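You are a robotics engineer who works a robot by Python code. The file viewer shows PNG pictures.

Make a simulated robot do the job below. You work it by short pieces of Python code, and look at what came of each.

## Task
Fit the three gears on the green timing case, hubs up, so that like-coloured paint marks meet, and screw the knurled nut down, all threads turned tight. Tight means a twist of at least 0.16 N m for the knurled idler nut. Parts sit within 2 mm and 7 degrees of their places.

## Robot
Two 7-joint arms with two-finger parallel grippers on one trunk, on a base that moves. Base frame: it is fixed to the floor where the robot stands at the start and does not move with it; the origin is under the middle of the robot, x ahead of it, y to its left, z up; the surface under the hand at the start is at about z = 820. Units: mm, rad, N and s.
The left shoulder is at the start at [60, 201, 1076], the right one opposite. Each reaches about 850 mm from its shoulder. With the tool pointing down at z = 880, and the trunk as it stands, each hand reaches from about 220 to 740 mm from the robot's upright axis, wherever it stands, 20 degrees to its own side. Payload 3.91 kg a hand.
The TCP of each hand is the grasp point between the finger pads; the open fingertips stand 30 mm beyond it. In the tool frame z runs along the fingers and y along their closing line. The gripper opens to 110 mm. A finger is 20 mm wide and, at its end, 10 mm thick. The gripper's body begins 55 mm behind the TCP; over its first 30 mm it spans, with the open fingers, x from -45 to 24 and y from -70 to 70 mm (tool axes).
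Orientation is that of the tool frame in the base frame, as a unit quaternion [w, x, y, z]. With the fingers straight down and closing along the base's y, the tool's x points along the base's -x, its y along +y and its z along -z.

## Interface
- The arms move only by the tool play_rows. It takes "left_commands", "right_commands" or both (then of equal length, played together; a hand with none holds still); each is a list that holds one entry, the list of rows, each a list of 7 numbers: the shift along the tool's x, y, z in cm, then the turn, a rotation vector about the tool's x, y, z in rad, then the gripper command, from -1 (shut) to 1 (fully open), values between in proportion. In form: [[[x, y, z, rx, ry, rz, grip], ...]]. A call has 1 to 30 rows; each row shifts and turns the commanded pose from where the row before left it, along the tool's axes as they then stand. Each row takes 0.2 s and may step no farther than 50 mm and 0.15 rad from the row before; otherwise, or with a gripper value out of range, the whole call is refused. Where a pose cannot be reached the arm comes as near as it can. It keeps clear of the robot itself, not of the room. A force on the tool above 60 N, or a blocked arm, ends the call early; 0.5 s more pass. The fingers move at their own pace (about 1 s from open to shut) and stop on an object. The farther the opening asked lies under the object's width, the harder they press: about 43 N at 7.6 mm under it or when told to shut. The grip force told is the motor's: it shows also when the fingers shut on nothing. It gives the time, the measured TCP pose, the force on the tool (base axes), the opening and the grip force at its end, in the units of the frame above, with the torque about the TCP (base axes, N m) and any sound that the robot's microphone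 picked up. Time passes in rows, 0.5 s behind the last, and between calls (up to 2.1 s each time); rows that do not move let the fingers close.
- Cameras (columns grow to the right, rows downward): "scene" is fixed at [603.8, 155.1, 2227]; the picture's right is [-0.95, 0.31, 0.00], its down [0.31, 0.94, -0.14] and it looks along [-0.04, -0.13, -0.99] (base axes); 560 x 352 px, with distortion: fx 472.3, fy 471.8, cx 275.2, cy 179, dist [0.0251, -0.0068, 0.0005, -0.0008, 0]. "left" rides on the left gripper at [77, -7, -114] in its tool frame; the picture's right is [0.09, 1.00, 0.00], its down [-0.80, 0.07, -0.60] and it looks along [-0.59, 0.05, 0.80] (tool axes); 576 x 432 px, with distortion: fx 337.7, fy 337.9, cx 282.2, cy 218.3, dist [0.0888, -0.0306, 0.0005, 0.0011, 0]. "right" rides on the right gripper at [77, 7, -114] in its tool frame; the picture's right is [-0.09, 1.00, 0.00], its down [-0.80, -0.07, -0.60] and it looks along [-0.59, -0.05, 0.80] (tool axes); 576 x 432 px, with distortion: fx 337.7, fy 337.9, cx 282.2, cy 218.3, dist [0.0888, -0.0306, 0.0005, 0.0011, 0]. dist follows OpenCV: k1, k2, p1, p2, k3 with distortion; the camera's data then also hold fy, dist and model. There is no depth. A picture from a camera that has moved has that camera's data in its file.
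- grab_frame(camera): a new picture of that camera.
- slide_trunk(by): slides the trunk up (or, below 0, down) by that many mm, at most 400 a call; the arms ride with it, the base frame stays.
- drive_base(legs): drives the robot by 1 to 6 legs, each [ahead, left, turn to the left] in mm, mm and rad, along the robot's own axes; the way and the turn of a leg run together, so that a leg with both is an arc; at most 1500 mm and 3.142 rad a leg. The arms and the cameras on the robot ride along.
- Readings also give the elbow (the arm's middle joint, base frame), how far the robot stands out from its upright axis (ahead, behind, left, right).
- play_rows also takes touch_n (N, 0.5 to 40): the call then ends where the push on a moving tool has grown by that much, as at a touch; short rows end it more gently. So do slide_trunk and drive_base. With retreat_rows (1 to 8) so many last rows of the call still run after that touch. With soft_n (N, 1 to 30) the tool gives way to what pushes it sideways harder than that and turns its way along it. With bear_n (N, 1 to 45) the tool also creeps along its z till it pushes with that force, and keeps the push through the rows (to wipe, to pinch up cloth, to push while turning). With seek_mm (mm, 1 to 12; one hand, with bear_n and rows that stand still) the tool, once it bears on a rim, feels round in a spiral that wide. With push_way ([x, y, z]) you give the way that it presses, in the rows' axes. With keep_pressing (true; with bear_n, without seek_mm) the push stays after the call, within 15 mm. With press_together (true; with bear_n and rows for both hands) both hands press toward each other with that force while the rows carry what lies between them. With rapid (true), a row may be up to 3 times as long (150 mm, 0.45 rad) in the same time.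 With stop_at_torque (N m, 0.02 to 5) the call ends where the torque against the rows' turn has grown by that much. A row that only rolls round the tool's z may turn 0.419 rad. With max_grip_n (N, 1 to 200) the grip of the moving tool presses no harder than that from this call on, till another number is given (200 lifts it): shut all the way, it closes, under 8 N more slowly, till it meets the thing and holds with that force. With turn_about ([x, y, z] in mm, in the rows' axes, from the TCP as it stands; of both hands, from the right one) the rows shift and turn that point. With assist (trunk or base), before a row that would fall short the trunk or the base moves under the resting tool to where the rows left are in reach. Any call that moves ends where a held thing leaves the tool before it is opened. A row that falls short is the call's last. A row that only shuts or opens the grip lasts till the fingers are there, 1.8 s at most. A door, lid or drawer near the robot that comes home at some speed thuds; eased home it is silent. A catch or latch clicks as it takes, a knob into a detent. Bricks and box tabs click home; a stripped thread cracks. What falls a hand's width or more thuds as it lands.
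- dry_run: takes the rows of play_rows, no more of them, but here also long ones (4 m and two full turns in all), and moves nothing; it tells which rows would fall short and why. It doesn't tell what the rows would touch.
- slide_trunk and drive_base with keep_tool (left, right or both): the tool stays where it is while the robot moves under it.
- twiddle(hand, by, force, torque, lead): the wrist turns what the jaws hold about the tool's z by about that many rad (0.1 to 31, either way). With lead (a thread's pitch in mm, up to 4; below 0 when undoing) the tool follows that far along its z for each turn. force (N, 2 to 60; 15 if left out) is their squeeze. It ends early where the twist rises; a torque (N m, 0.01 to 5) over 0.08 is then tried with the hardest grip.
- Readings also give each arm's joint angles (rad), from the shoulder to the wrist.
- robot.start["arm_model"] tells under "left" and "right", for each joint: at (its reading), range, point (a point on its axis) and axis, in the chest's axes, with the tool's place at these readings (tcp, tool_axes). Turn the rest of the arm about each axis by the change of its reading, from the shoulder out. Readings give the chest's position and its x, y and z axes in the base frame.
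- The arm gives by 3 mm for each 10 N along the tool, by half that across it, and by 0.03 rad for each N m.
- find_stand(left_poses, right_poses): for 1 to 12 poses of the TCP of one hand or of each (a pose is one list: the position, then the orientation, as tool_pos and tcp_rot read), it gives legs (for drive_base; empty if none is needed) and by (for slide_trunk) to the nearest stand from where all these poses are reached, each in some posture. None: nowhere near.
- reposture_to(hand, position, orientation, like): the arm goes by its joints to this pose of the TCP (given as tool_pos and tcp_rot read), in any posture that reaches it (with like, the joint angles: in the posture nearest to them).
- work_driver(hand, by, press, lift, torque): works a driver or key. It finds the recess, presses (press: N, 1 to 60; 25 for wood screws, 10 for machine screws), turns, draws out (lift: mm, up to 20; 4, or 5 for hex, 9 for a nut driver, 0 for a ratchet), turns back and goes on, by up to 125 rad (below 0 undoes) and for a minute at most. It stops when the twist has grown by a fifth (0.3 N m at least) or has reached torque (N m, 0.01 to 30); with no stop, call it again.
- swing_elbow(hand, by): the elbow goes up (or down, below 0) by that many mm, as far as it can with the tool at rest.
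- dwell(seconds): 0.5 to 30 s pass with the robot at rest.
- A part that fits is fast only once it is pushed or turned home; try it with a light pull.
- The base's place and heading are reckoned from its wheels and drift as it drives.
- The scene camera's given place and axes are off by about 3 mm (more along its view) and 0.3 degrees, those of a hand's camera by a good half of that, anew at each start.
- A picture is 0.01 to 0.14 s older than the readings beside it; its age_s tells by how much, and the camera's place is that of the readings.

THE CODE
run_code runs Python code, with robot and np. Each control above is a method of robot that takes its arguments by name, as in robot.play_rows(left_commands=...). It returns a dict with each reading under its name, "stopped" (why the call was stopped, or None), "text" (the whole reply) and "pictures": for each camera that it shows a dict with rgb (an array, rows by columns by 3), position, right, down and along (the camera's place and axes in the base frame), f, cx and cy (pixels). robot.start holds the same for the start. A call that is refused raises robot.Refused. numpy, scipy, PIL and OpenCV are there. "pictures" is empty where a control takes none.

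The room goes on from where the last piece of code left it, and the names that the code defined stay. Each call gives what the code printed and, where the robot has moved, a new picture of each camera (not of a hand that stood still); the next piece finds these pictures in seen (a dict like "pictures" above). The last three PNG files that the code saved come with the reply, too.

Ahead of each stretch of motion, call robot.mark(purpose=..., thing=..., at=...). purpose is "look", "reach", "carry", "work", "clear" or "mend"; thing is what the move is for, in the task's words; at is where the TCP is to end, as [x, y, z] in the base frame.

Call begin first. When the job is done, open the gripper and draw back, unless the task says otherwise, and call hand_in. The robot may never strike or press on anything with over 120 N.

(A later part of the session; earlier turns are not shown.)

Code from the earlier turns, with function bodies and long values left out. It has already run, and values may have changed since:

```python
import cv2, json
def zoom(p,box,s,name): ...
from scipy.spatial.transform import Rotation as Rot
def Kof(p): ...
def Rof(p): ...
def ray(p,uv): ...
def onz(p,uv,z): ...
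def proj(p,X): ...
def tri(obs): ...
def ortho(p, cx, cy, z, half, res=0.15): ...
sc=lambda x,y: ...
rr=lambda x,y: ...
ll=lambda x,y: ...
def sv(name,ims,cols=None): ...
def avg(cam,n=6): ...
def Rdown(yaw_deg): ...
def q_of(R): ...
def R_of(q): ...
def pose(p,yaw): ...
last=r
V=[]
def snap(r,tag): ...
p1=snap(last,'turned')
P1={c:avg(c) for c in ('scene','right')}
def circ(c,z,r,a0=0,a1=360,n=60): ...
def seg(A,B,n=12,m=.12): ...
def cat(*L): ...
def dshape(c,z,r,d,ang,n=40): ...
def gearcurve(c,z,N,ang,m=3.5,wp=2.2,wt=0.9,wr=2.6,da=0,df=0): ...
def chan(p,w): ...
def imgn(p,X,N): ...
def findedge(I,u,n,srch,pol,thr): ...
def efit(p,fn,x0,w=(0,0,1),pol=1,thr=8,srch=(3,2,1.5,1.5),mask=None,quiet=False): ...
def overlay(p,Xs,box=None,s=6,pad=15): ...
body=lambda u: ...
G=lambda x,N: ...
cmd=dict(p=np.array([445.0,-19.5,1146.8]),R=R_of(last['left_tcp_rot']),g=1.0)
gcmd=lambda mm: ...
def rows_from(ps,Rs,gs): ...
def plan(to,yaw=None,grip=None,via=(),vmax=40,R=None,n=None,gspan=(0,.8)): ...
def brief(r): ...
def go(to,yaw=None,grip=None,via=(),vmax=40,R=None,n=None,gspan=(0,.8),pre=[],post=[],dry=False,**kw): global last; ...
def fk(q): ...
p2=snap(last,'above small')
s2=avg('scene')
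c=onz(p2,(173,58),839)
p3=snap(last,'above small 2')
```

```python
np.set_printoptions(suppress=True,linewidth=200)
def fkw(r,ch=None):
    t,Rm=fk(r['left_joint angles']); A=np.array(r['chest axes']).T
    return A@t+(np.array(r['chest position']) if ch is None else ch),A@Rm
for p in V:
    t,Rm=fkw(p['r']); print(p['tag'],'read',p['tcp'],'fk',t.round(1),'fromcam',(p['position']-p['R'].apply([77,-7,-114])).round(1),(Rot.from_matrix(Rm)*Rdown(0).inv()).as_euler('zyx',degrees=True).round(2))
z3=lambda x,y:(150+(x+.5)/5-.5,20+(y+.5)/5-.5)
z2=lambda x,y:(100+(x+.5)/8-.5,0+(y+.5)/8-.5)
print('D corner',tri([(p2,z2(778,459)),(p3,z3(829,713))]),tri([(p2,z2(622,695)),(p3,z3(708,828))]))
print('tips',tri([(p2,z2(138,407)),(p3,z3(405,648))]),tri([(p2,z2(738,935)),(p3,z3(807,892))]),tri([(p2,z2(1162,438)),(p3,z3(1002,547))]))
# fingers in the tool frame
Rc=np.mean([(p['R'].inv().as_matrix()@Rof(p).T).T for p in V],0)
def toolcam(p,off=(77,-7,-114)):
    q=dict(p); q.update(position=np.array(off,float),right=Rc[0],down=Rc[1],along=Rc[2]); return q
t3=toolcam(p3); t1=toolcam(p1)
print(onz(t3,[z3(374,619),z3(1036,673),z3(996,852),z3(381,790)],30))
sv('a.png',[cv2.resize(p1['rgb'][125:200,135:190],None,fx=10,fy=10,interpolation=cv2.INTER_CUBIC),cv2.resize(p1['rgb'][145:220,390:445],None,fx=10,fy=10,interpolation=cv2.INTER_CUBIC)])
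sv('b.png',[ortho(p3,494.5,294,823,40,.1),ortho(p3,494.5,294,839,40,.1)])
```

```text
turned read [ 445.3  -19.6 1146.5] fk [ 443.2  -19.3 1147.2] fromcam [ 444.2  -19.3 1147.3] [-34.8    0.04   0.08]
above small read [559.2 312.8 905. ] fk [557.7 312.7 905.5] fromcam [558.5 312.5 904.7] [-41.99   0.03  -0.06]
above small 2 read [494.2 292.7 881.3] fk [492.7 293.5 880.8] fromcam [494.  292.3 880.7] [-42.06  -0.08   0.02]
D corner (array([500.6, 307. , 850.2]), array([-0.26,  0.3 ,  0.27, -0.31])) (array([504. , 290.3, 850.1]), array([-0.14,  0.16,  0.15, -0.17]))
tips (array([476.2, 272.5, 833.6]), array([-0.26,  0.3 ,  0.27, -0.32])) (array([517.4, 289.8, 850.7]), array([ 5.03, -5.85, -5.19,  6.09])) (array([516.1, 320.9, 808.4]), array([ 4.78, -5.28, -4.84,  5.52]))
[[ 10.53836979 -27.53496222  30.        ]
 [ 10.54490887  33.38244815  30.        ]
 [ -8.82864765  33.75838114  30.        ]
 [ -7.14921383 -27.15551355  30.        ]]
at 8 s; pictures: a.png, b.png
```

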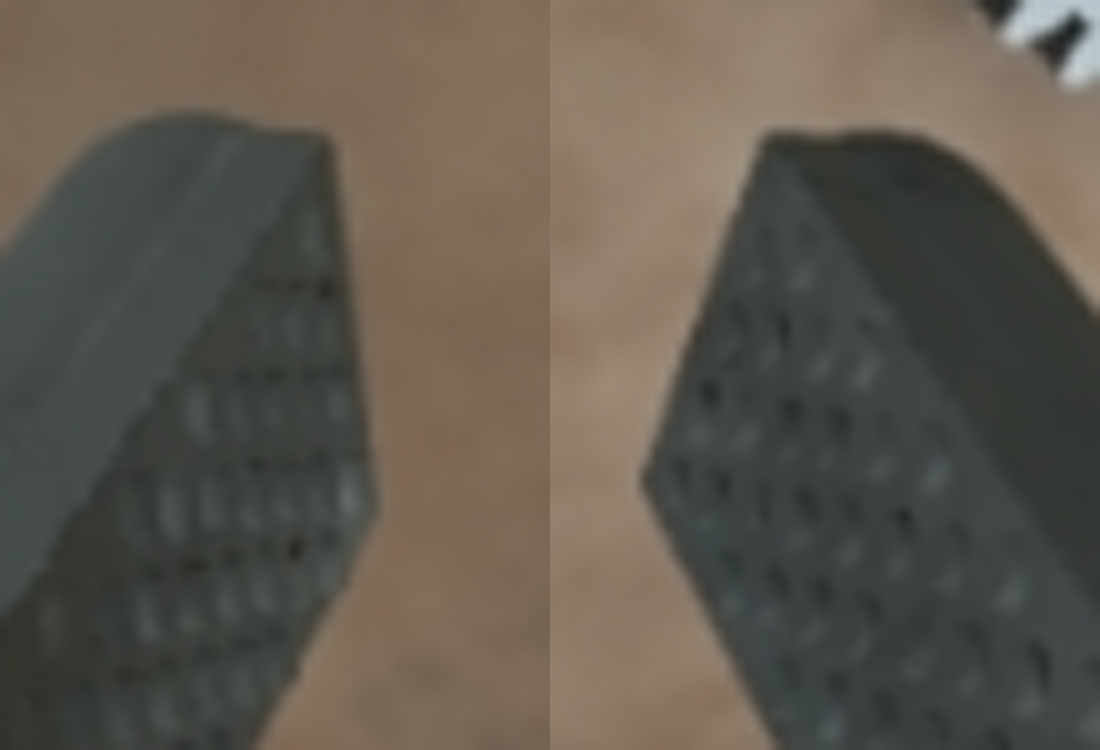

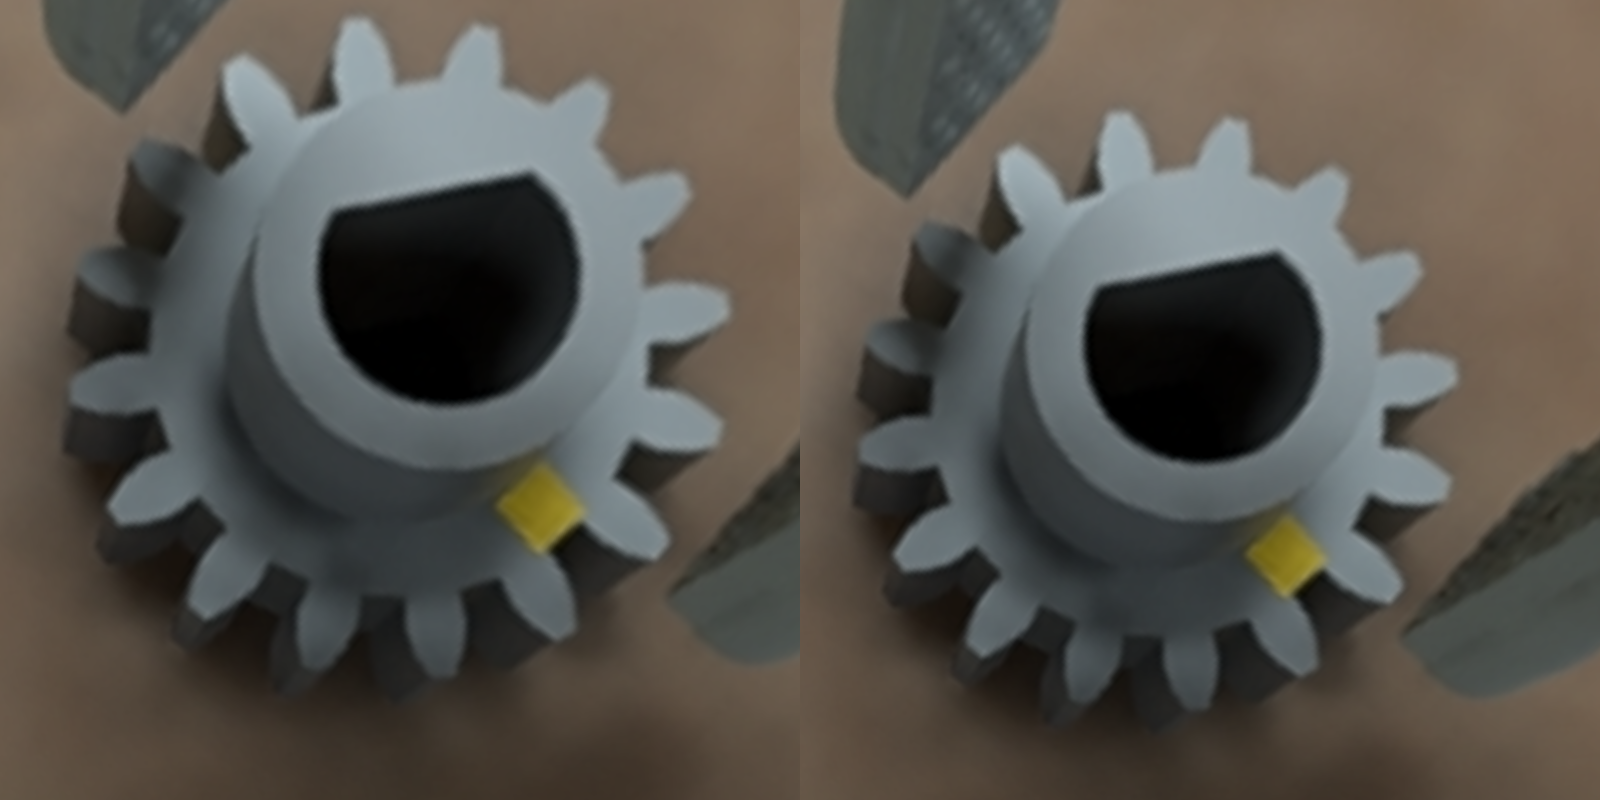

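```python
print(onz(t1,[(167.6,137.9),(411.3,157.9),(398.6,192.6),(172.6,175.6)],30))
def gear2(c,z,N,ang,sh):
    # sh: root r, tip r, half widths at root, middle, tip
    rf,ra,w0,w1,w2=sh
    co=np.polyfit([0,.5,1],[w0,w1,w2],2); t=np.array([.2,.4,.6,.8])
    w=np.polyval(co,t); dw=np.polyval(np.polyder(co),t)/(ra-rf); r=rf+t*(ra-rf)
    n=(-dw+1j)/np.abs(-dw+1j); h=np.exp(1j*np.pi/N)
    pts=np.r_[r+1j*w,r-1j*w,ra,rf*h]; nr=np.r_[n,n.conj(),1,h]
    e=np.exp(1j*(np.radians(ang)+2*np.pi*np.arange(N)/N))[:,None]
    a=(e*pts).ravel();b=(e*nr).ravel()
    return np.c_[a.real+c[0],a.imag+c[1],0*a.real+z],np.c_[b.real,b.imag,0*a.real]
def sh_(N,x): rp=1.75*N; return (rp-4.375+x[0],rp+3.5+x[0],x[1],x[2],x[3])
BW=(-.8,0,1.5)
res={}
for p,uv in((p2,z2(640,470)),(p3,z3(708,640))):
    c=onz(p,uv,834)
    x=efit(p,lambda x:gear2(x[:2],x[2],16,x[3],sh_(16,[0,2.4,2.5,1])),[c[0],c[1],834,-128],w=BW,thr=4,srch=(6,5,4,3,2))
    x=efit(p,lambda x:gear2(x[:2],x[2],16,x[3],sh_(16,x[4:])),[*x,0,2.4,2.5,1],w=BW,thr=4)
    c=onz(p,(173,58) if p is p2 else z3(711,726),x[2]+16)
    d=efit(p,lambda d:dshape(d[:2],x[2]+16,d[2],d[3],d[4]),[c[0],c[1],11,6.8,11],pol=-1,thr=5)
    res[p['tag']]=(x,d)
sv('a.png',[overlay(p,np.vstack([gear2(x[:2],x[2],16,x[3],sh_(16,x[4:]))[0],dshape(d[:2],x[2]+16,d[2],d[3],d[4])[0]]),s=6) for p,(x,d) in zip((p2,p3),res.values())])
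```

```text
[[ 10.70543141 -52.59205321  30.        ]
 [ 10.68114825  58.65692788  30.        ]
 [ -8.2489929   58.50100971  30.        ]
 [ -8.42971263 -52.49559792  30.        ]]
fit [ 495.23  296.38  831.31 -127.51] n 123 / 160 mad 0.2
fit [ 495.24  296.5   831.67 -127.53   -0.14    2.4     2.65    0.96] n 123 / 160 mad 0.08
code7:9: RuntimeWarning: invalid value encountered in divide
  d=(B-A)/np.linalg.norm(B-A); return A+t*(B-A),np.tile([d[1],-d[0],0],(n,1))
fit [495.21 296.42  11.22   7.21  11.53] n 60 / 60 mad 0.05
fit [ 495.93  296.5   832.49 -127.47] n 153 / 160 mad 0.24
fit [ 495.84  296.56  832.68 -127.47   -0.15    2.4     2.68    0.97] n 150 / 160 mad 0.07
fit [495.84 296.51  11.18   7.17  11.19] n 60 / 60 mad 0.05
at 8 s; pictures: a.png
```

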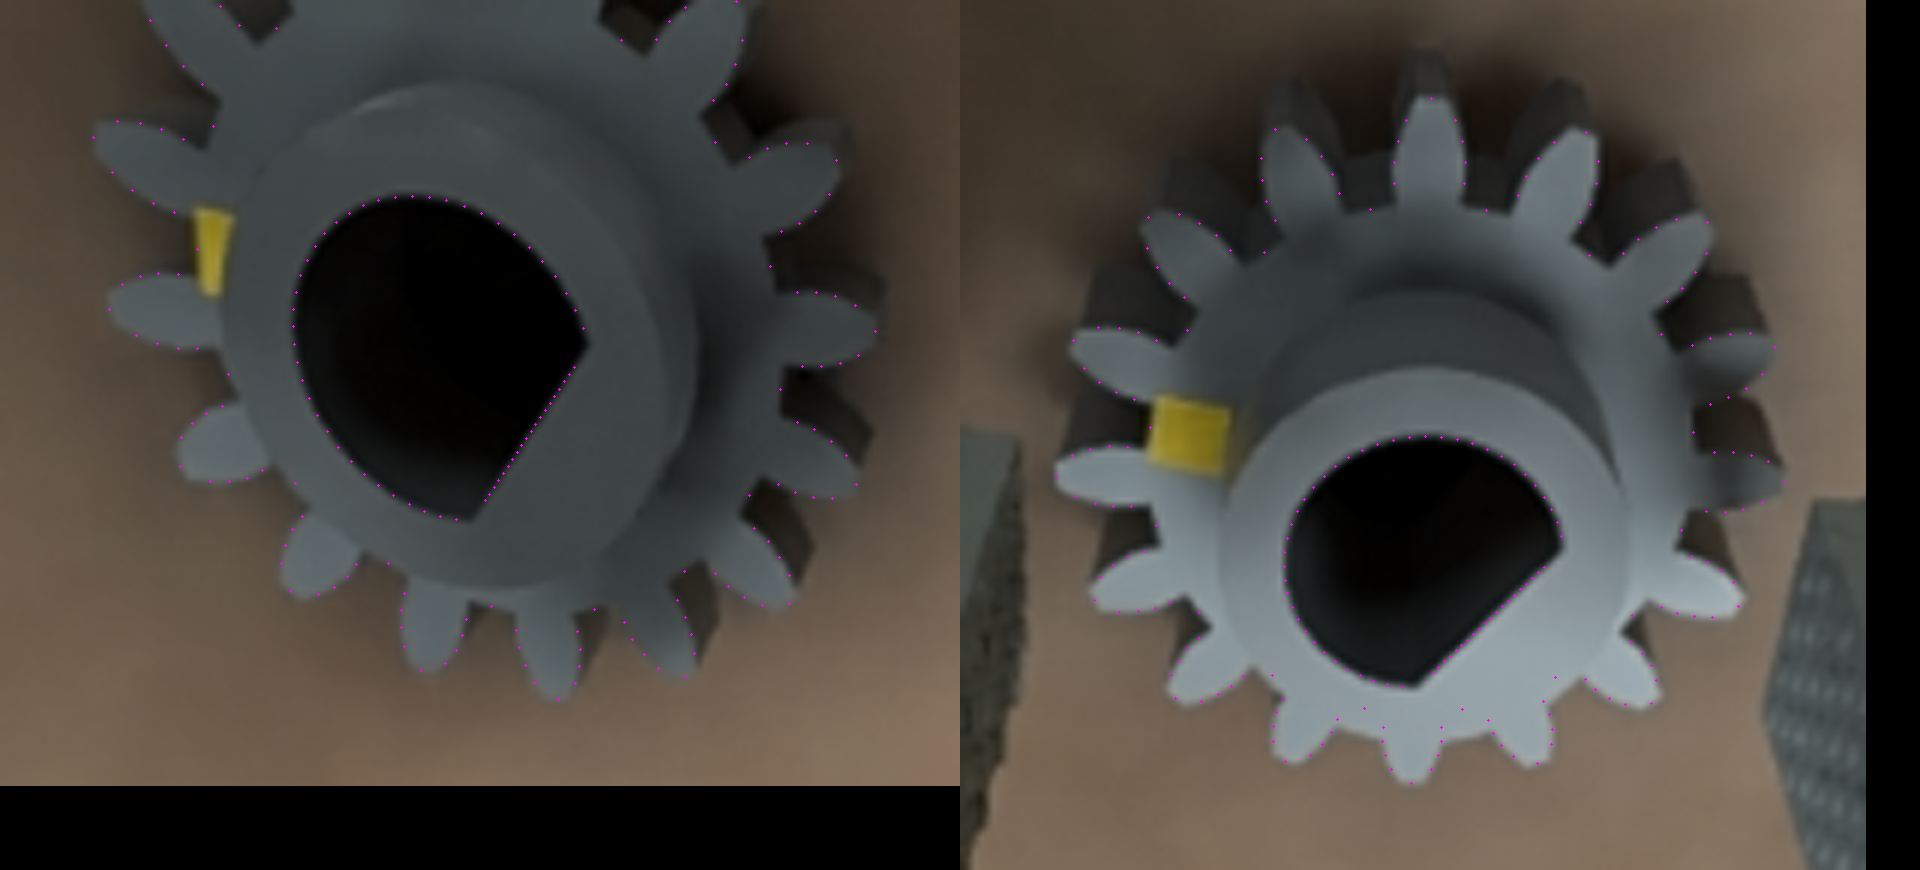

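```python
DOFF=np.array([-1.2,-3.0,0]); COFF=np.array([77,-7,-114.])+DOFF
def fixcam(p):
    if 'pos0' not in p:
        p['pos0']=np.array(p['position']); p['Rt']=Rot.from_matrix(Rof(p).T@Rc); p['position']=p['pos0']+p['Rt'].apply(DOFF); p['tc']=p['position']-p['Rt'].apply(COFF)
    return p
for p in V: fixcam(p)
_snap=snap
def snap(r,tag):
    p=avg('left'); p['tcp']=np.array(r['left_tool_pos'],float); p['R']=R_of(r['left_tcp_rot']); p['tag']=tag; p['r']={k:v for k,v in r.items() if k!='pictures'}; p['cmd']=dict(cmd)
    V.append(fixcam(p))
    print(tag,'cmd',cmd['p'].round(1),'read',p['tcp'],'fk',fkw(r)[0].round(1),'fromcam',p['tc'].round(1),(p['Rt']*Rdown(0).inv()).as_euler('zyx',degrees=True).round(2))
    return p
z1=lambda x,y:(190+(x+.5)/7-.5,100+(y+.5)/7-.5)
zc=852
cs=[]
for uv,a0,a1 in((z1(962,474),15,315),(z1(652,608),0,300),(z1(436,930),80,200)):
    c=onz(p1,uv,zc); cs.append(efit(p1,lambda x:circ(x[:2],zc,x[2],a0+20,a1-20),[c[0],c[1],18],w=(.5,-.3,.8)))
cs=np.array(cs); d1=np.linalg.norm(cs[0,:2]-cs[1,:2]); d2=np.linalg.norm(cs[2,:2]-cs[1,:2]); H=p1['position'][2]-zc
print(d1,d2,'z collar',p1['position'][2]-H*66.5/d1,p1['position'][2]-H*94.5/d2)
ang=lambda a,b:np.degrees(np.arctan2(b[1]-a[1],b[0]-a[0]))
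print(ang(cs[0],cs[1]),ang(cs[2],cs[1]))
for uv,c in((z1(974,570),cs[0]),(z1(651,742),cs[1]),(z1(652,700),cs[1]),(z1(428,1022),cs[2])):
    zs=np.arange(860,920,.5); e=[np.linalg.norm(onz(p1,uv,z)[:2]-c[:2]) for z in zs]; print('top z',zs[np.argmin(e)],min(e))
gb1=efit(p1,lambda x:gear2(x[:2],x[2],32,x[3],sh_(32,x[4:])),[627.6,151,835,144.6,-.15,2.9,2.7,1.1])
gb1=efit(p1,lambda x:gear2(x[:2],832.3,32,x[2],sh_(32,x[3:])),[629,151.6,144.6,-.15,2.9,2.7,1.1])
db1=efit(p1,lambda d:dshape(d[:2],848.3,d[2],d[3],d[4]),[gb1[0],gb1[1],13,9,-99],pol=-1,thr=5)
gi1=efit(p1,lambda x:gear2(x[:2],832.3,22,x[2],sh_(22,x[3:])),[432.4,61.6,74.2,-.15,2.7,2.7,1.1])
```

```text
fit [594.95 -39.88  18.28] n 60 / 60 mad 0.07
fit [ 591.31 -106.63   18.13] n 60 / 60 mad 0.06
fit [ 638.94 -189.73   18.98] n 60 / 60 mad 0.04
66.84720797500587 95.78678204781936 z collar 854.1269565598485 857.5011262345067
-93.12464757054167 119.82212648772878
top z 886.0 1.3016599952130266
top z 898.0 0.25992024133638847
top z 883.5 0.09506594429475142
top z 881.5 1.098826875920391
fit [634.32 152.87 825.3  144.66   1.04   3.32   2.91   1.25] n 320 / 320 mad 0.07
fit [630.18 150.67 144.66   0.13   3.26   2.86   1.19] n 320 / 320 mad 0.08
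fit [630.29 150.86  13.92   9.67 -96.48] n 60 / 60 mad 0.04
fit [432.47  61.53  74.17   0.01   2.85   2.74   1.08] n 95 / 220 mad 0.09
at 8 s; pictures: none, as the robot has not moved
```

```python
robot.mark(purpose='reach',thing='small gear',at=[495,294.5,864.5])
go([495.0,294.6,864.3],-42,gcmd(46),n=4,post=[[0,0,0,0,0,0,-1]])
p4=snap(last,'small gripped')
SH16=[-.15,2.4,2.67,.97]
def notfinger(p,gap):
    # pixels that the fingers and the gripper's body leave free
    m=np.ones(p['rgb'].shape[:2],np.uint8); t=toolcam(p,COFF)
    for s in(1,-1):
        for (za,zb,th) in((30.5,10,11),(12,-60,19)):
            B=np.array([[x,s*(gap/2+y),z] for x in(-10.5,10.5) for y in(0,th) for z in(za,zb)])
            cv2.fillConvexPoly(m,cv2.convexHull(proj(t,B).round().astype(np.int32)),0)
    m=cv2.erode(m,np.ones((5,5),np.uint8))
    return lambda u:(m[np.clip(u[:,1].round().astype(int),0,431),np.clip(u[:,0].round().astype(int),0,575)]>0)&body(u)
x=efit(p4,lambda x:gear2(x[:2],x[2],16,x[3],sh_(16,SH16)),[494.7,293.5,832.5,-127.5],w=BW,thr=4,srch=(4,3,2,1.5),mask=notfinger(p4,33))
d=efit(p4,lambda d:dshape(d[:2],x[2]+16,d[2],d[3],d[4]),[x[0],x[1],11.2,7.2,11],pol=-1,thr=5,mask=notfinger(p4,33))
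print('in tool',p4['Rt'].inv().apply(x[:3]-p4['tc']))
zoom(p4,(170,60,420,250),5,'a.png')
```

```text
t 10.0 stop None | pos [494.4, 294.4, 865.8] cmd [495.  294.6 864.3] yaw/tilt [-41.94   0.15  -0.07] | F [0.2, 0.9, 1.0] M [0.01, 0.02, 0.0] gap 31.9 42.6 | q [0.731, 0.389, -0.38, 1.944, -0.049, 0.527, -1.152] chest [1.6, 0.2, 1075.7]
    left joints allow a turn about the tool's z of [2.793, -5.061]
small gripped cmd [495.  294.6 864.3] read [494.4 294.4 865.8] fk [492.9 294.6 865.3] fromcam [492.8 292.9 863.9] [-41.98   0.2   -0.05]
fit [ 493.52  292.19  831.69 -127.57] n 77 / 160 mad 0.08
fit [493.55 292.11  11.21   7.19  10.92] n 60 / 60 mad 0.05
in tool [-1.05536061  0.01820374 32.23490482]
at 10 s; pictures: scene, left, a.png
```

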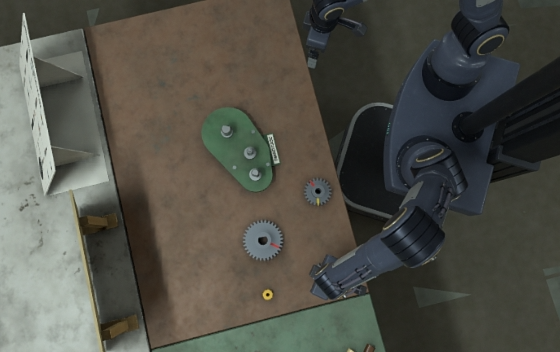

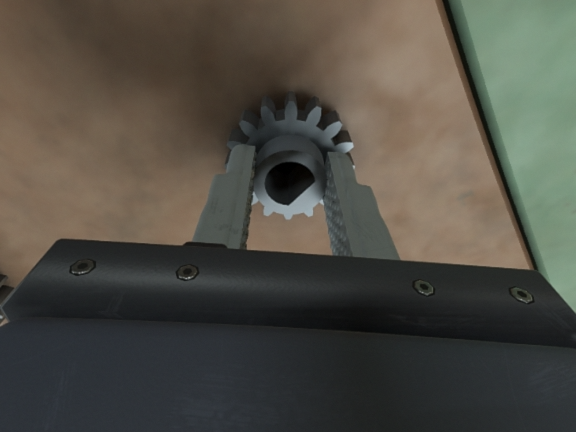

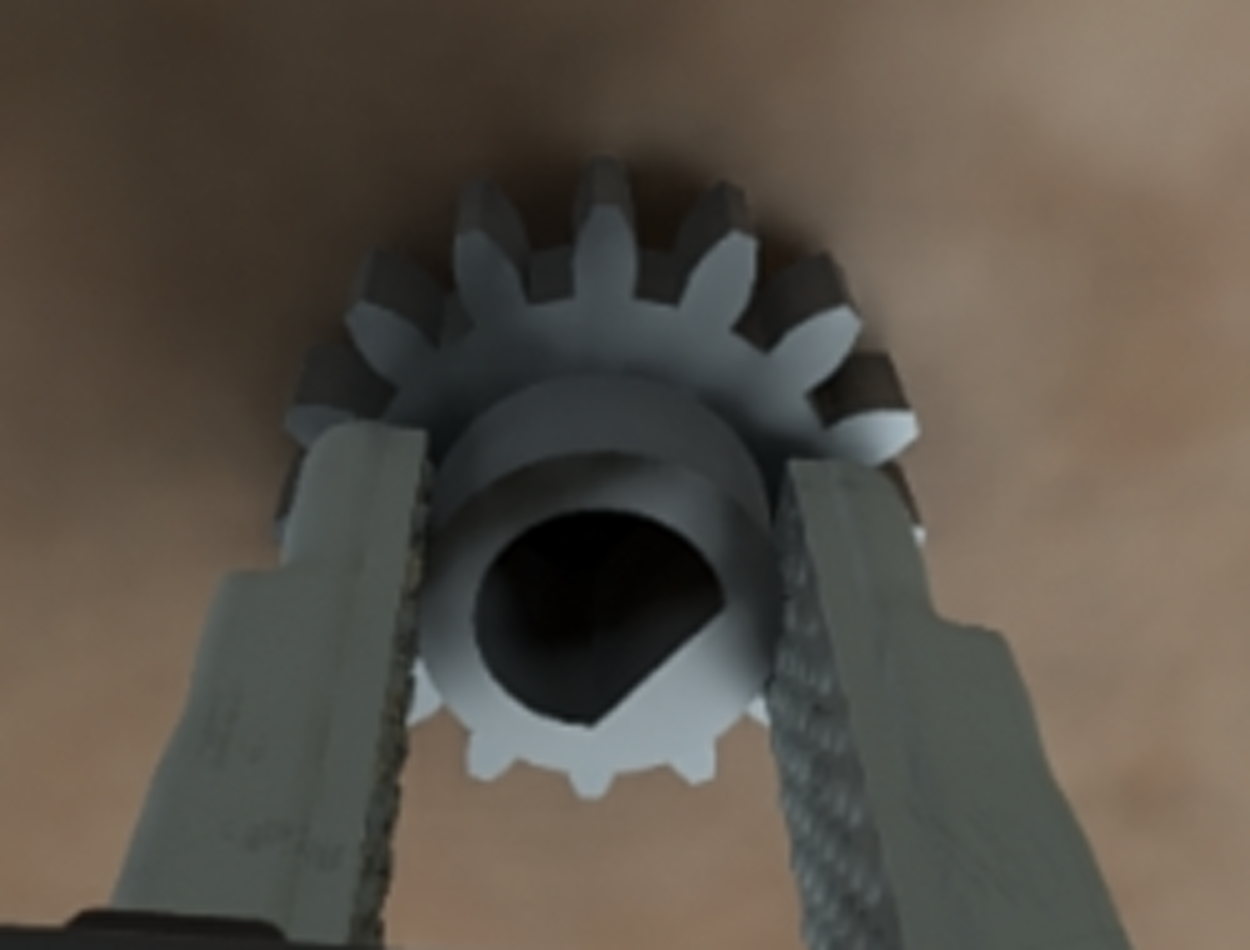

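```python
robot.mark(purpose='carry',thing='small gear',at=[590,18,945])
go([590,18,945],3.6,via=[[495,294,945]],vmax=40)
p5=snap(last,'beside crank')
zoom(p5,(0,30,360,260),5,'a.png')
```

```text
t 13.3 stop None | pos [589.1, 18.4, 944.7] cmd [590.  18. 945.] yaw/tilt [ 3.44  0.   -0.  ] | F [-0.3, -0.2, -2.6] M [-0.02, 0.01, -0.02] gap 31.9 43.3 | q [-0.04, 0.55, -0.429, 1.641, -0.145, 0.881, 0.435] chest [3.1, -0.0, 1076.1]
    left joints allow a turn about the tool's z of [3.84, -3.491]
beside crank cmd [590.  18. 945.] read [589.1  18.4 944.7] fk [588.5  18.5 946.4] fromcam [588.4  18.2 945.2] [3.52 0.03 0.15]
at 13 s; pictures: scene, left, a.png
```

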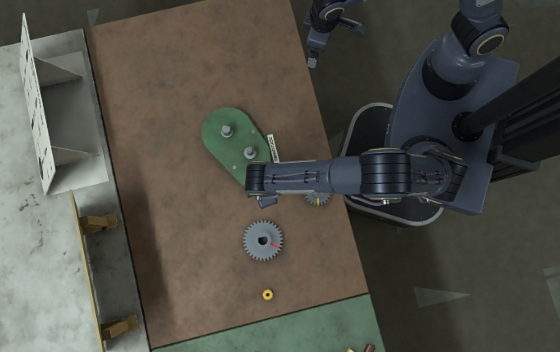

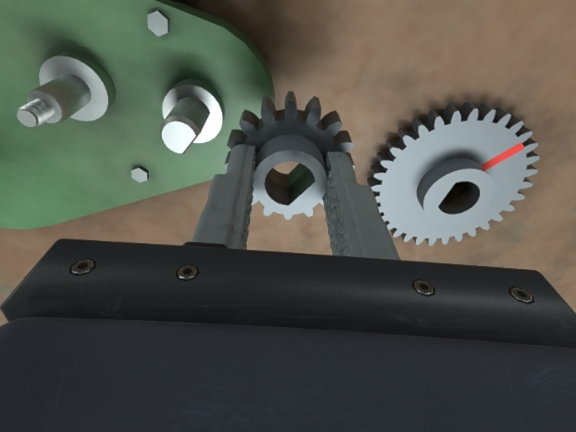

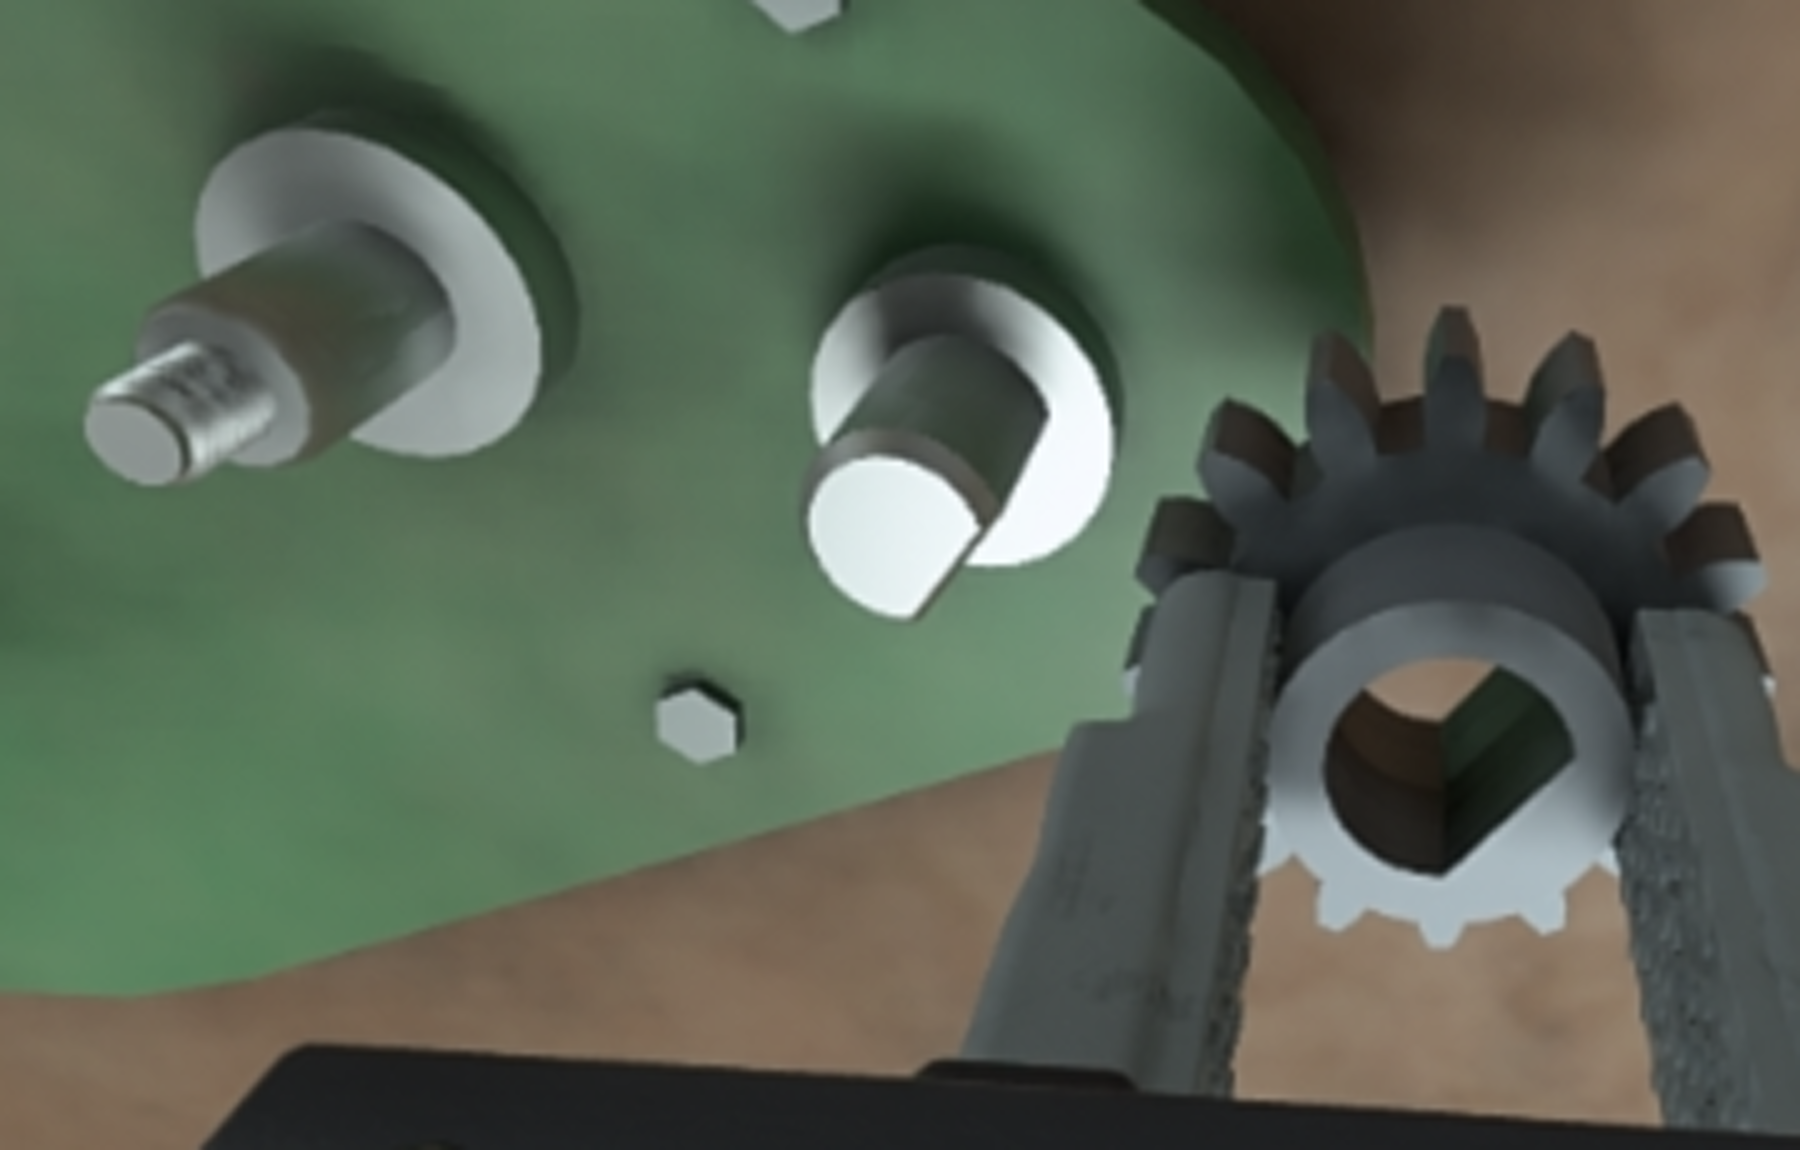

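```python
z5=lambda x,y:(0+(x+.5)/5-.5,30+(y+.5)/5-.5)
def hexa(c,z,r,a):
    e=lambda k:np.array([c[0]+r*np.cos(np.radians(a+60*k)),c[1]+r*np.sin(np.radians(a+60*k)),z])
    return cat(*[seg(e(k),e(k+1),4,.25) for k in range(6)])
def tilt(XN,c,rx,ry):
    Rm=Rot.from_rotvec(np.radians([rx,ry,0])); return Rm.apply(XN[0]-c)+c,XN[1]
GW=(.7,-.5,.8)
nf=notfinger(p5,33)
# big gear: also gives the camera's tilt
gb5=efit(p5,lambda x:gear2(x[:2],x[2],32,x[3],sh_(32,x[4:])),[630,150.7,832,144.6,0,3.1,2.8,1.1],w=BW,mask=nf,srch=(4,3,2,1.5))
gb5t=efit(p5,lambda x:tilt(gear2(x[:2],x[2],32,x[3],sh_(32,x[6:])),x[:3],x[4],x[5]),[*gb5[:4],0,0,*gb5[4:]],w=BW,mask=nf)
db5=efit(p5,lambda d:dshape(d[:2],gb5[2]+16,d[2],d[3],d[4]),[gb5[0],gb5[1],13.9,9.7,-96.5],pol=-1,thr=5)
zc=852
c=onz(p5,z5(962,420),zc); cc=efit(p5,lambda x:circ(x[:2],zc,x[2],30,275),[c[0],c[1],18],w=GW)
c=onz(p5,z5(368,292),zc); ci=efit(p5,lambda x:circ(x[:2],zc,x[2],-5,250),[c[0],c[1],18],w=GW)
print('dist',np.linalg.norm(cc[:2]-ci[:2]),ang(cc,ci))
def zfor(p,uv,c):
    zs=np.arange(820,920,.1); e=[np.linalg.norm(onz(p,uv,z)[:2]-c[:2]) for z in zs]; return zs[np.argmin(e)]
zt=zfor(p5,z5(897,538),cc)
ct=efit(p5,lambda d:dshape(cc,d[0],d[1],d[2],d[3]),[zt,9.3,5.5,57],w=(.3,.3,.4))
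ct2=efit(p5,lambda d:dshape(d[:2],ct[0],d[2],d[3],d[4]),[*cc[:2],*ct[1:]],w=(.3,.3,.4))
st=efit(p5,lambda d:circ(ci,d[0],d[1]),[zfor(p5,z5(133,445),ci),4.2],w=GW)
st2=efit(p5,lambda d:circ(d[:2],st[0],d[2]),[*ci[:2],4.2],w=GW)
sh=efit(p5,lambda d:circ(ci,d[0],d[1],0,240),[zfor(p5,z5(222,385),ci),7.5],w=GW)
# held gear
g0=p5['tc']+p5['Rt'].apply([-1.06,0,32.2])
hg=efit(p5,lambda x:gear2(x[:2],x[2],16,x[3],sh_(16,SH16)),[*g0,-82],w=BW,thr=4,mask=nf)
hd=efit(p5,lambda d:dshape(d[:2],hg[2]+16,d[2],d[3],d[4]),[hg[0],hg[1],11.2,7.2,56.5],w=BW,pol=-1,thr=5,mask=nf)
print('in tool',p5['Rt'].inv().apply(hg[:3]-p5['tc']))
for uv5,uv1 in(((158,23.5),z1(764,323)),(z5(696,726),z1(894,738))): print(tri([(p5,uv5),(p1,uv1)]))
sv('a.png',overlay(p5,cat(circ(cc,zc,cc[2]),circ(ci,zc,ci[2]),dshape(cc,*ct),circ(ci,*st),circ(ci,*sh),dshape(cc,zc,10.8,6.8,ct[3]),circ(ci,zc,9),gear2(hg[:2],hg[2],16,hg[3],sh_(16,SH16)),gear2(hg[:2],hg[2]-12,16,hg[3],sh_(16,SH16)),dshape(hd,hg[2]-12,*hd[2:]))[0],box=(0,30,360,230),s=5))
```

```text
fit [631.5  152.28 830.14 144.66   0.76   3.22   2.82   1.15] n 242 / 320 mad 0.09
fit [631.52 152.33 829.98 144.71   0.23   0.13   0.73   3.21   2.82   1.14] n 243 / 320 mad 0.07
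fit [631.62 152.4   14.34   9.69 -98.87] n 60 / 60 mad 0.04
fit [594.99 -39.97  18.09] n 60 / 60 mad 0.11
fit [ 591.29 -106.62   18.01] n 60 / 60 mad 0.08
dist 66.7541944995225 -93.1722171296214
fit [886.22   9.11   5.7   57.37] n 60 / 60 mad 0.08
fit [594.9  -40.11   9.03   5.86  57.39] n 60 / 60 mad 0.05
fit [897.88   3.97] n 59 / 60 mad 0.14
fit [ 591.25 -106.64    3.98] n 59 / 60 mad 0.11
fit [882.6    7.81] n 55 / 60 mad 0.31
fit [589.54  18.4  912.76 -82.11] n 71 / 160 mad 0.12
fit [589.52  18.27  11.23   7.26  56.35] n 60 / 60 mad 0.07
in tool [-1.20995724  0.0353639  32.42515844]
(array([550.7, -59.1, 843.7]), array([-0.05,  0.02,  0.08, -0.11]))
(array([647.8, -79.6, 843.9]), array([-0.,  0., -0., -0.]))
at 13 s; pictures: a.png
```

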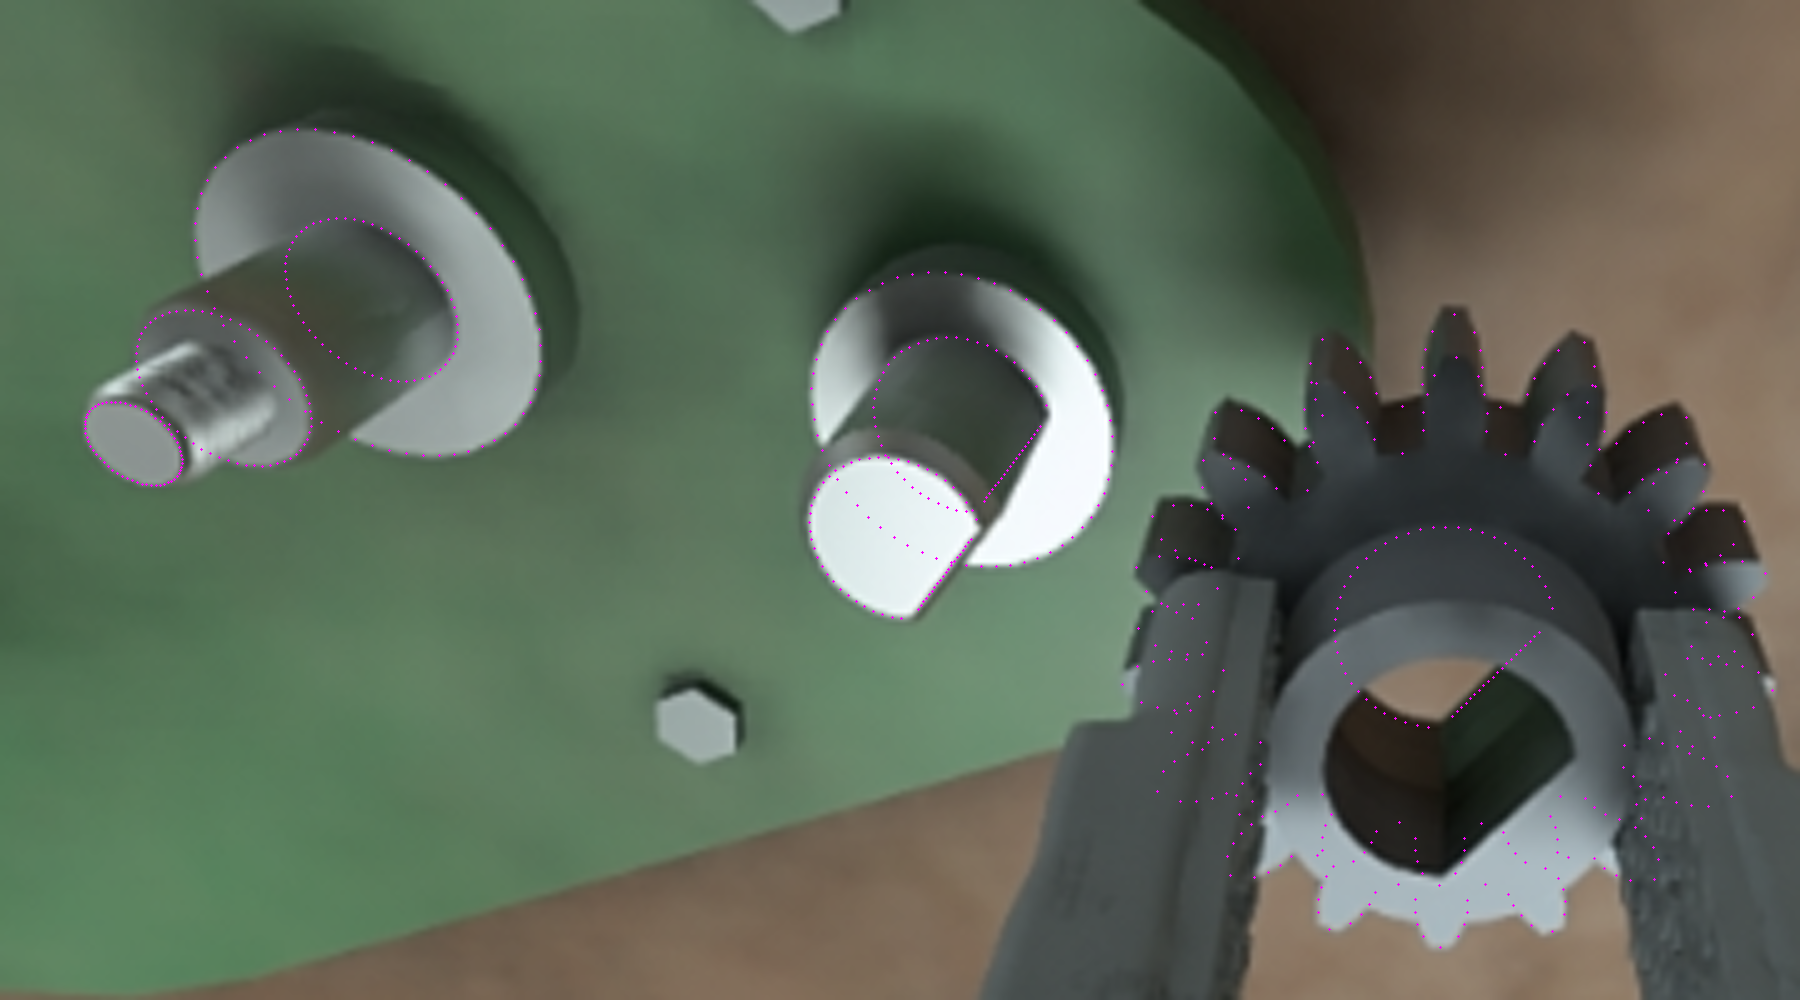

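```python
CR=np.array([594.95,-40.02]); ID=np.array([591.28,-106.63])
def fithex(p,c,z):
    best=None
    for a in (0,15,30,45):
        x=efit(p,lambda x:hexa(x[:2],z,x[2],x[3]),[c[0],c[1],6.8,a],w=GW,quiet=True)
        e,n,ok=efit.last; m=np.abs(((proj(p,hexa(x[:2],z,x[2],x[3])[0])[ok]-e)*n).sum(1)).mean()+(24-ok.sum())*.05
        if best is None or m<best[0]: best=(m,x)
    print('hex',best[1].round(2),round(best[0],2)); return best[1]
ZB=843.8
B1=fithex(p5,(550.7,-59.1),ZB); B2=fithex(p5,(647.8,-79.6),ZB)
def locate(p,XN,mask=None,w=GW,pol=1,srch=(5,3,2,1.5),c=np.array([595,-80,850.]),thr=8):
    # shifts the camera of p so that the known curves fit; returns the mended picture
    def fn(x):
        Rm=Rot.from_euler('z',x[3],degrees=True); return Rm.apply(XN[0]-c)+c+x[:3],Rm.apply(XN[1])
    x=efit(p,fn,[0,0,0,0],w=w,mask=mask,pol=pol,srch=srch,thr=thr)
    Ri=Rot.from_euler('z',-x[3],degrees=True); q=dict(p)
    for k in('position','tc'): q[k]=Ri.apply(p[k]-x[:3]-c)+c
    for k in('right','down','along'): q[k]=Ri.apply(np.array(p[k]))
    q['Rt']=Ri*p['Rt']; print('tcp by case',q['tc'].round(2),'cmd',p['cmd']['p'].round(2)); return q
robot.mark(purpose='carry',thing='small gear',at=[595.4,-40.3,934])
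go([595.4,-40.35,934],4.1,via=[[595,-30,944]],vmax=20)
p6=snap(last,'over crank')
q6=locate(p6,cat(circ(ID,852,18,-20,230),circ(ID,897.9,3.97,n=30),hexa(B1,ZB,*B1[2:]),hexa(B2,ZB,*B2[2:])),mask=nf)
g0=q6['tc']+q6['Rt'].apply([-1.2,0,32.4])
hg=efit(q6,lambda x:gear2(x[:2],x[2],16,x[3],sh_(16,SH16)),[*g0,-81.6],w=BW,thr=4,mask=nf)
print(g0)
zoom(p6,(0,30,360,260),5,'a.png')
```

```text
hex [550.73 -59.4    6.12  57.48] 0.06
hex [647.96 -79.62   6.13  -2.76] 0.07
t 14.7 stop None | pos [594.3, -41.5, 934.3] cmd [595.4 -40.4 934. ] yaw/tilt [4.01 0.12 0.11] | F [0.4, 0.4, -3.0] M [0.0, 0.01, -0.02] gap 31.9 43.7 | q [-0.11, 0.665, -0.407, 1.545, -0.122, 0.902, 0.541] chest [3.2, -0.2, 1076.1]
    left joints allow a turn about the tool's z of [4.014, -3.316]
over crank cmd [595.4 -40.4 934. ] read [594.3 -41.5 934.3] fk [593.9 -40.2 935.2] fromcam [593.6 -42.  933.8] [ 4.    0.13 -0.01]
fit [-0.12 -1.29  0.25 -0.  ] n 106 / 138 mad 0.1
tcp by case [593.68 -40.66 933.58] cmd [595.4  -40.35 934.  ]
fit [594.86 -40.53 901.07 -81.62] n 68 / 160 mad 0.12
[594.80897012 -40.58362104 901.17720821]
at 15 s; pictures: scene, left, a.png
```

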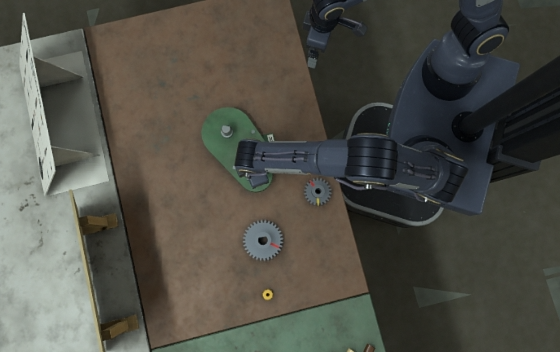

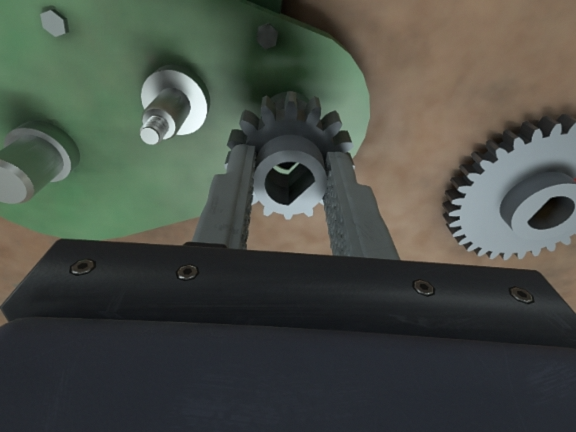

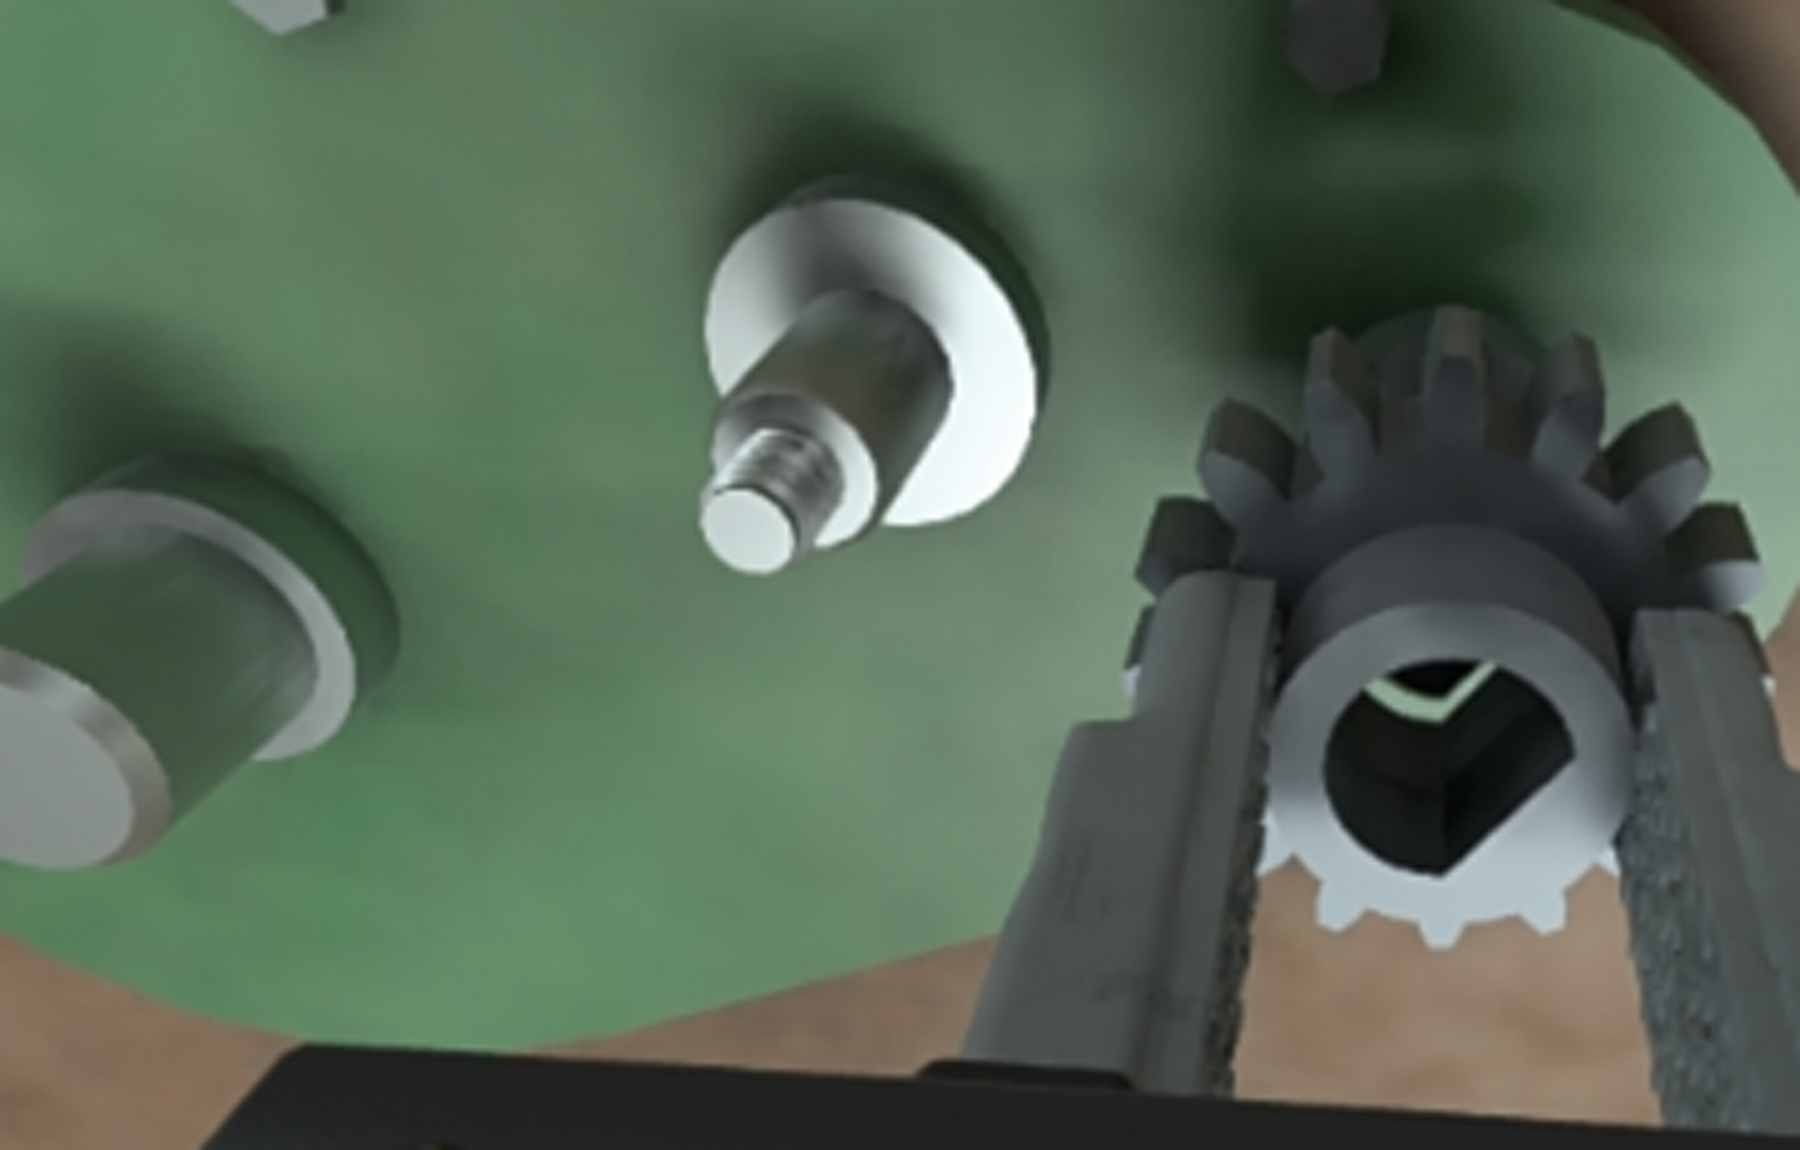

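```python
robot.mark(purpose='carry',thing='small gear',at=[595.5,-39.9,896.5])
go([595.5,-39.9,896.0],4.1,via=[[595.5,-39.9,932]],n=10,touch_n=12)
p7=snap(last,'small seated')
q7=locate(p7,cat(circ(ID,852,18,-20,230),circ(ID,897.9,3.97,n=30),hexa(B1,ZB,*B1[2:])),mask=nf,pol=0)
g0=q7['tc']+q7['Rt'].apply([-1.2,0,32.4])
hg=efit(q7,lambda x:gear2(x[:2],x[2],16,x[3],sh_(16,SH16)),[*g0,-81.6],w=BW,thr=4,mask=nf)
zoom(p7,(0,30,400,260),4,'a.png')
```

```text
t 17.0 stop None | pos [593.6, -39.7, 898.6] cmd [595.5 -39.9 896. ] yaw/tilt [ 4.01 -0.12 -0.11] | F [-0.9, 0.6, 1.9] M [-0.08, -0.01, 0.03] gap 31.9 42.8 | q [-0.072, 0.73, -0.394, 1.56, -0.11, 0.813, 0.529] chest [2.8, -0.1, 1076.2]
    left joints allow a turn about the tool's z of [4.014, -3.316]
small seated cmd [595.5 -39.9 896. ] read [593.6 -39.7 898.6] fk [594.4 -40.1 899.8] fromcam [594.6 -40.9 898.9] [ 3.97  0.09 -0.09]
fit [ 0.49 -1.07  0.55 -0.01] n 105 / 114 mad 0.1
tcp by case [594.15 -39.8  898.31] cmd [595.5 -39.9 896. ]
fit [595.19 -39.76 866.09 -81.65] n 74 / 160 mad 0.09
at 17 s; pictures: scene, left, a.png
```

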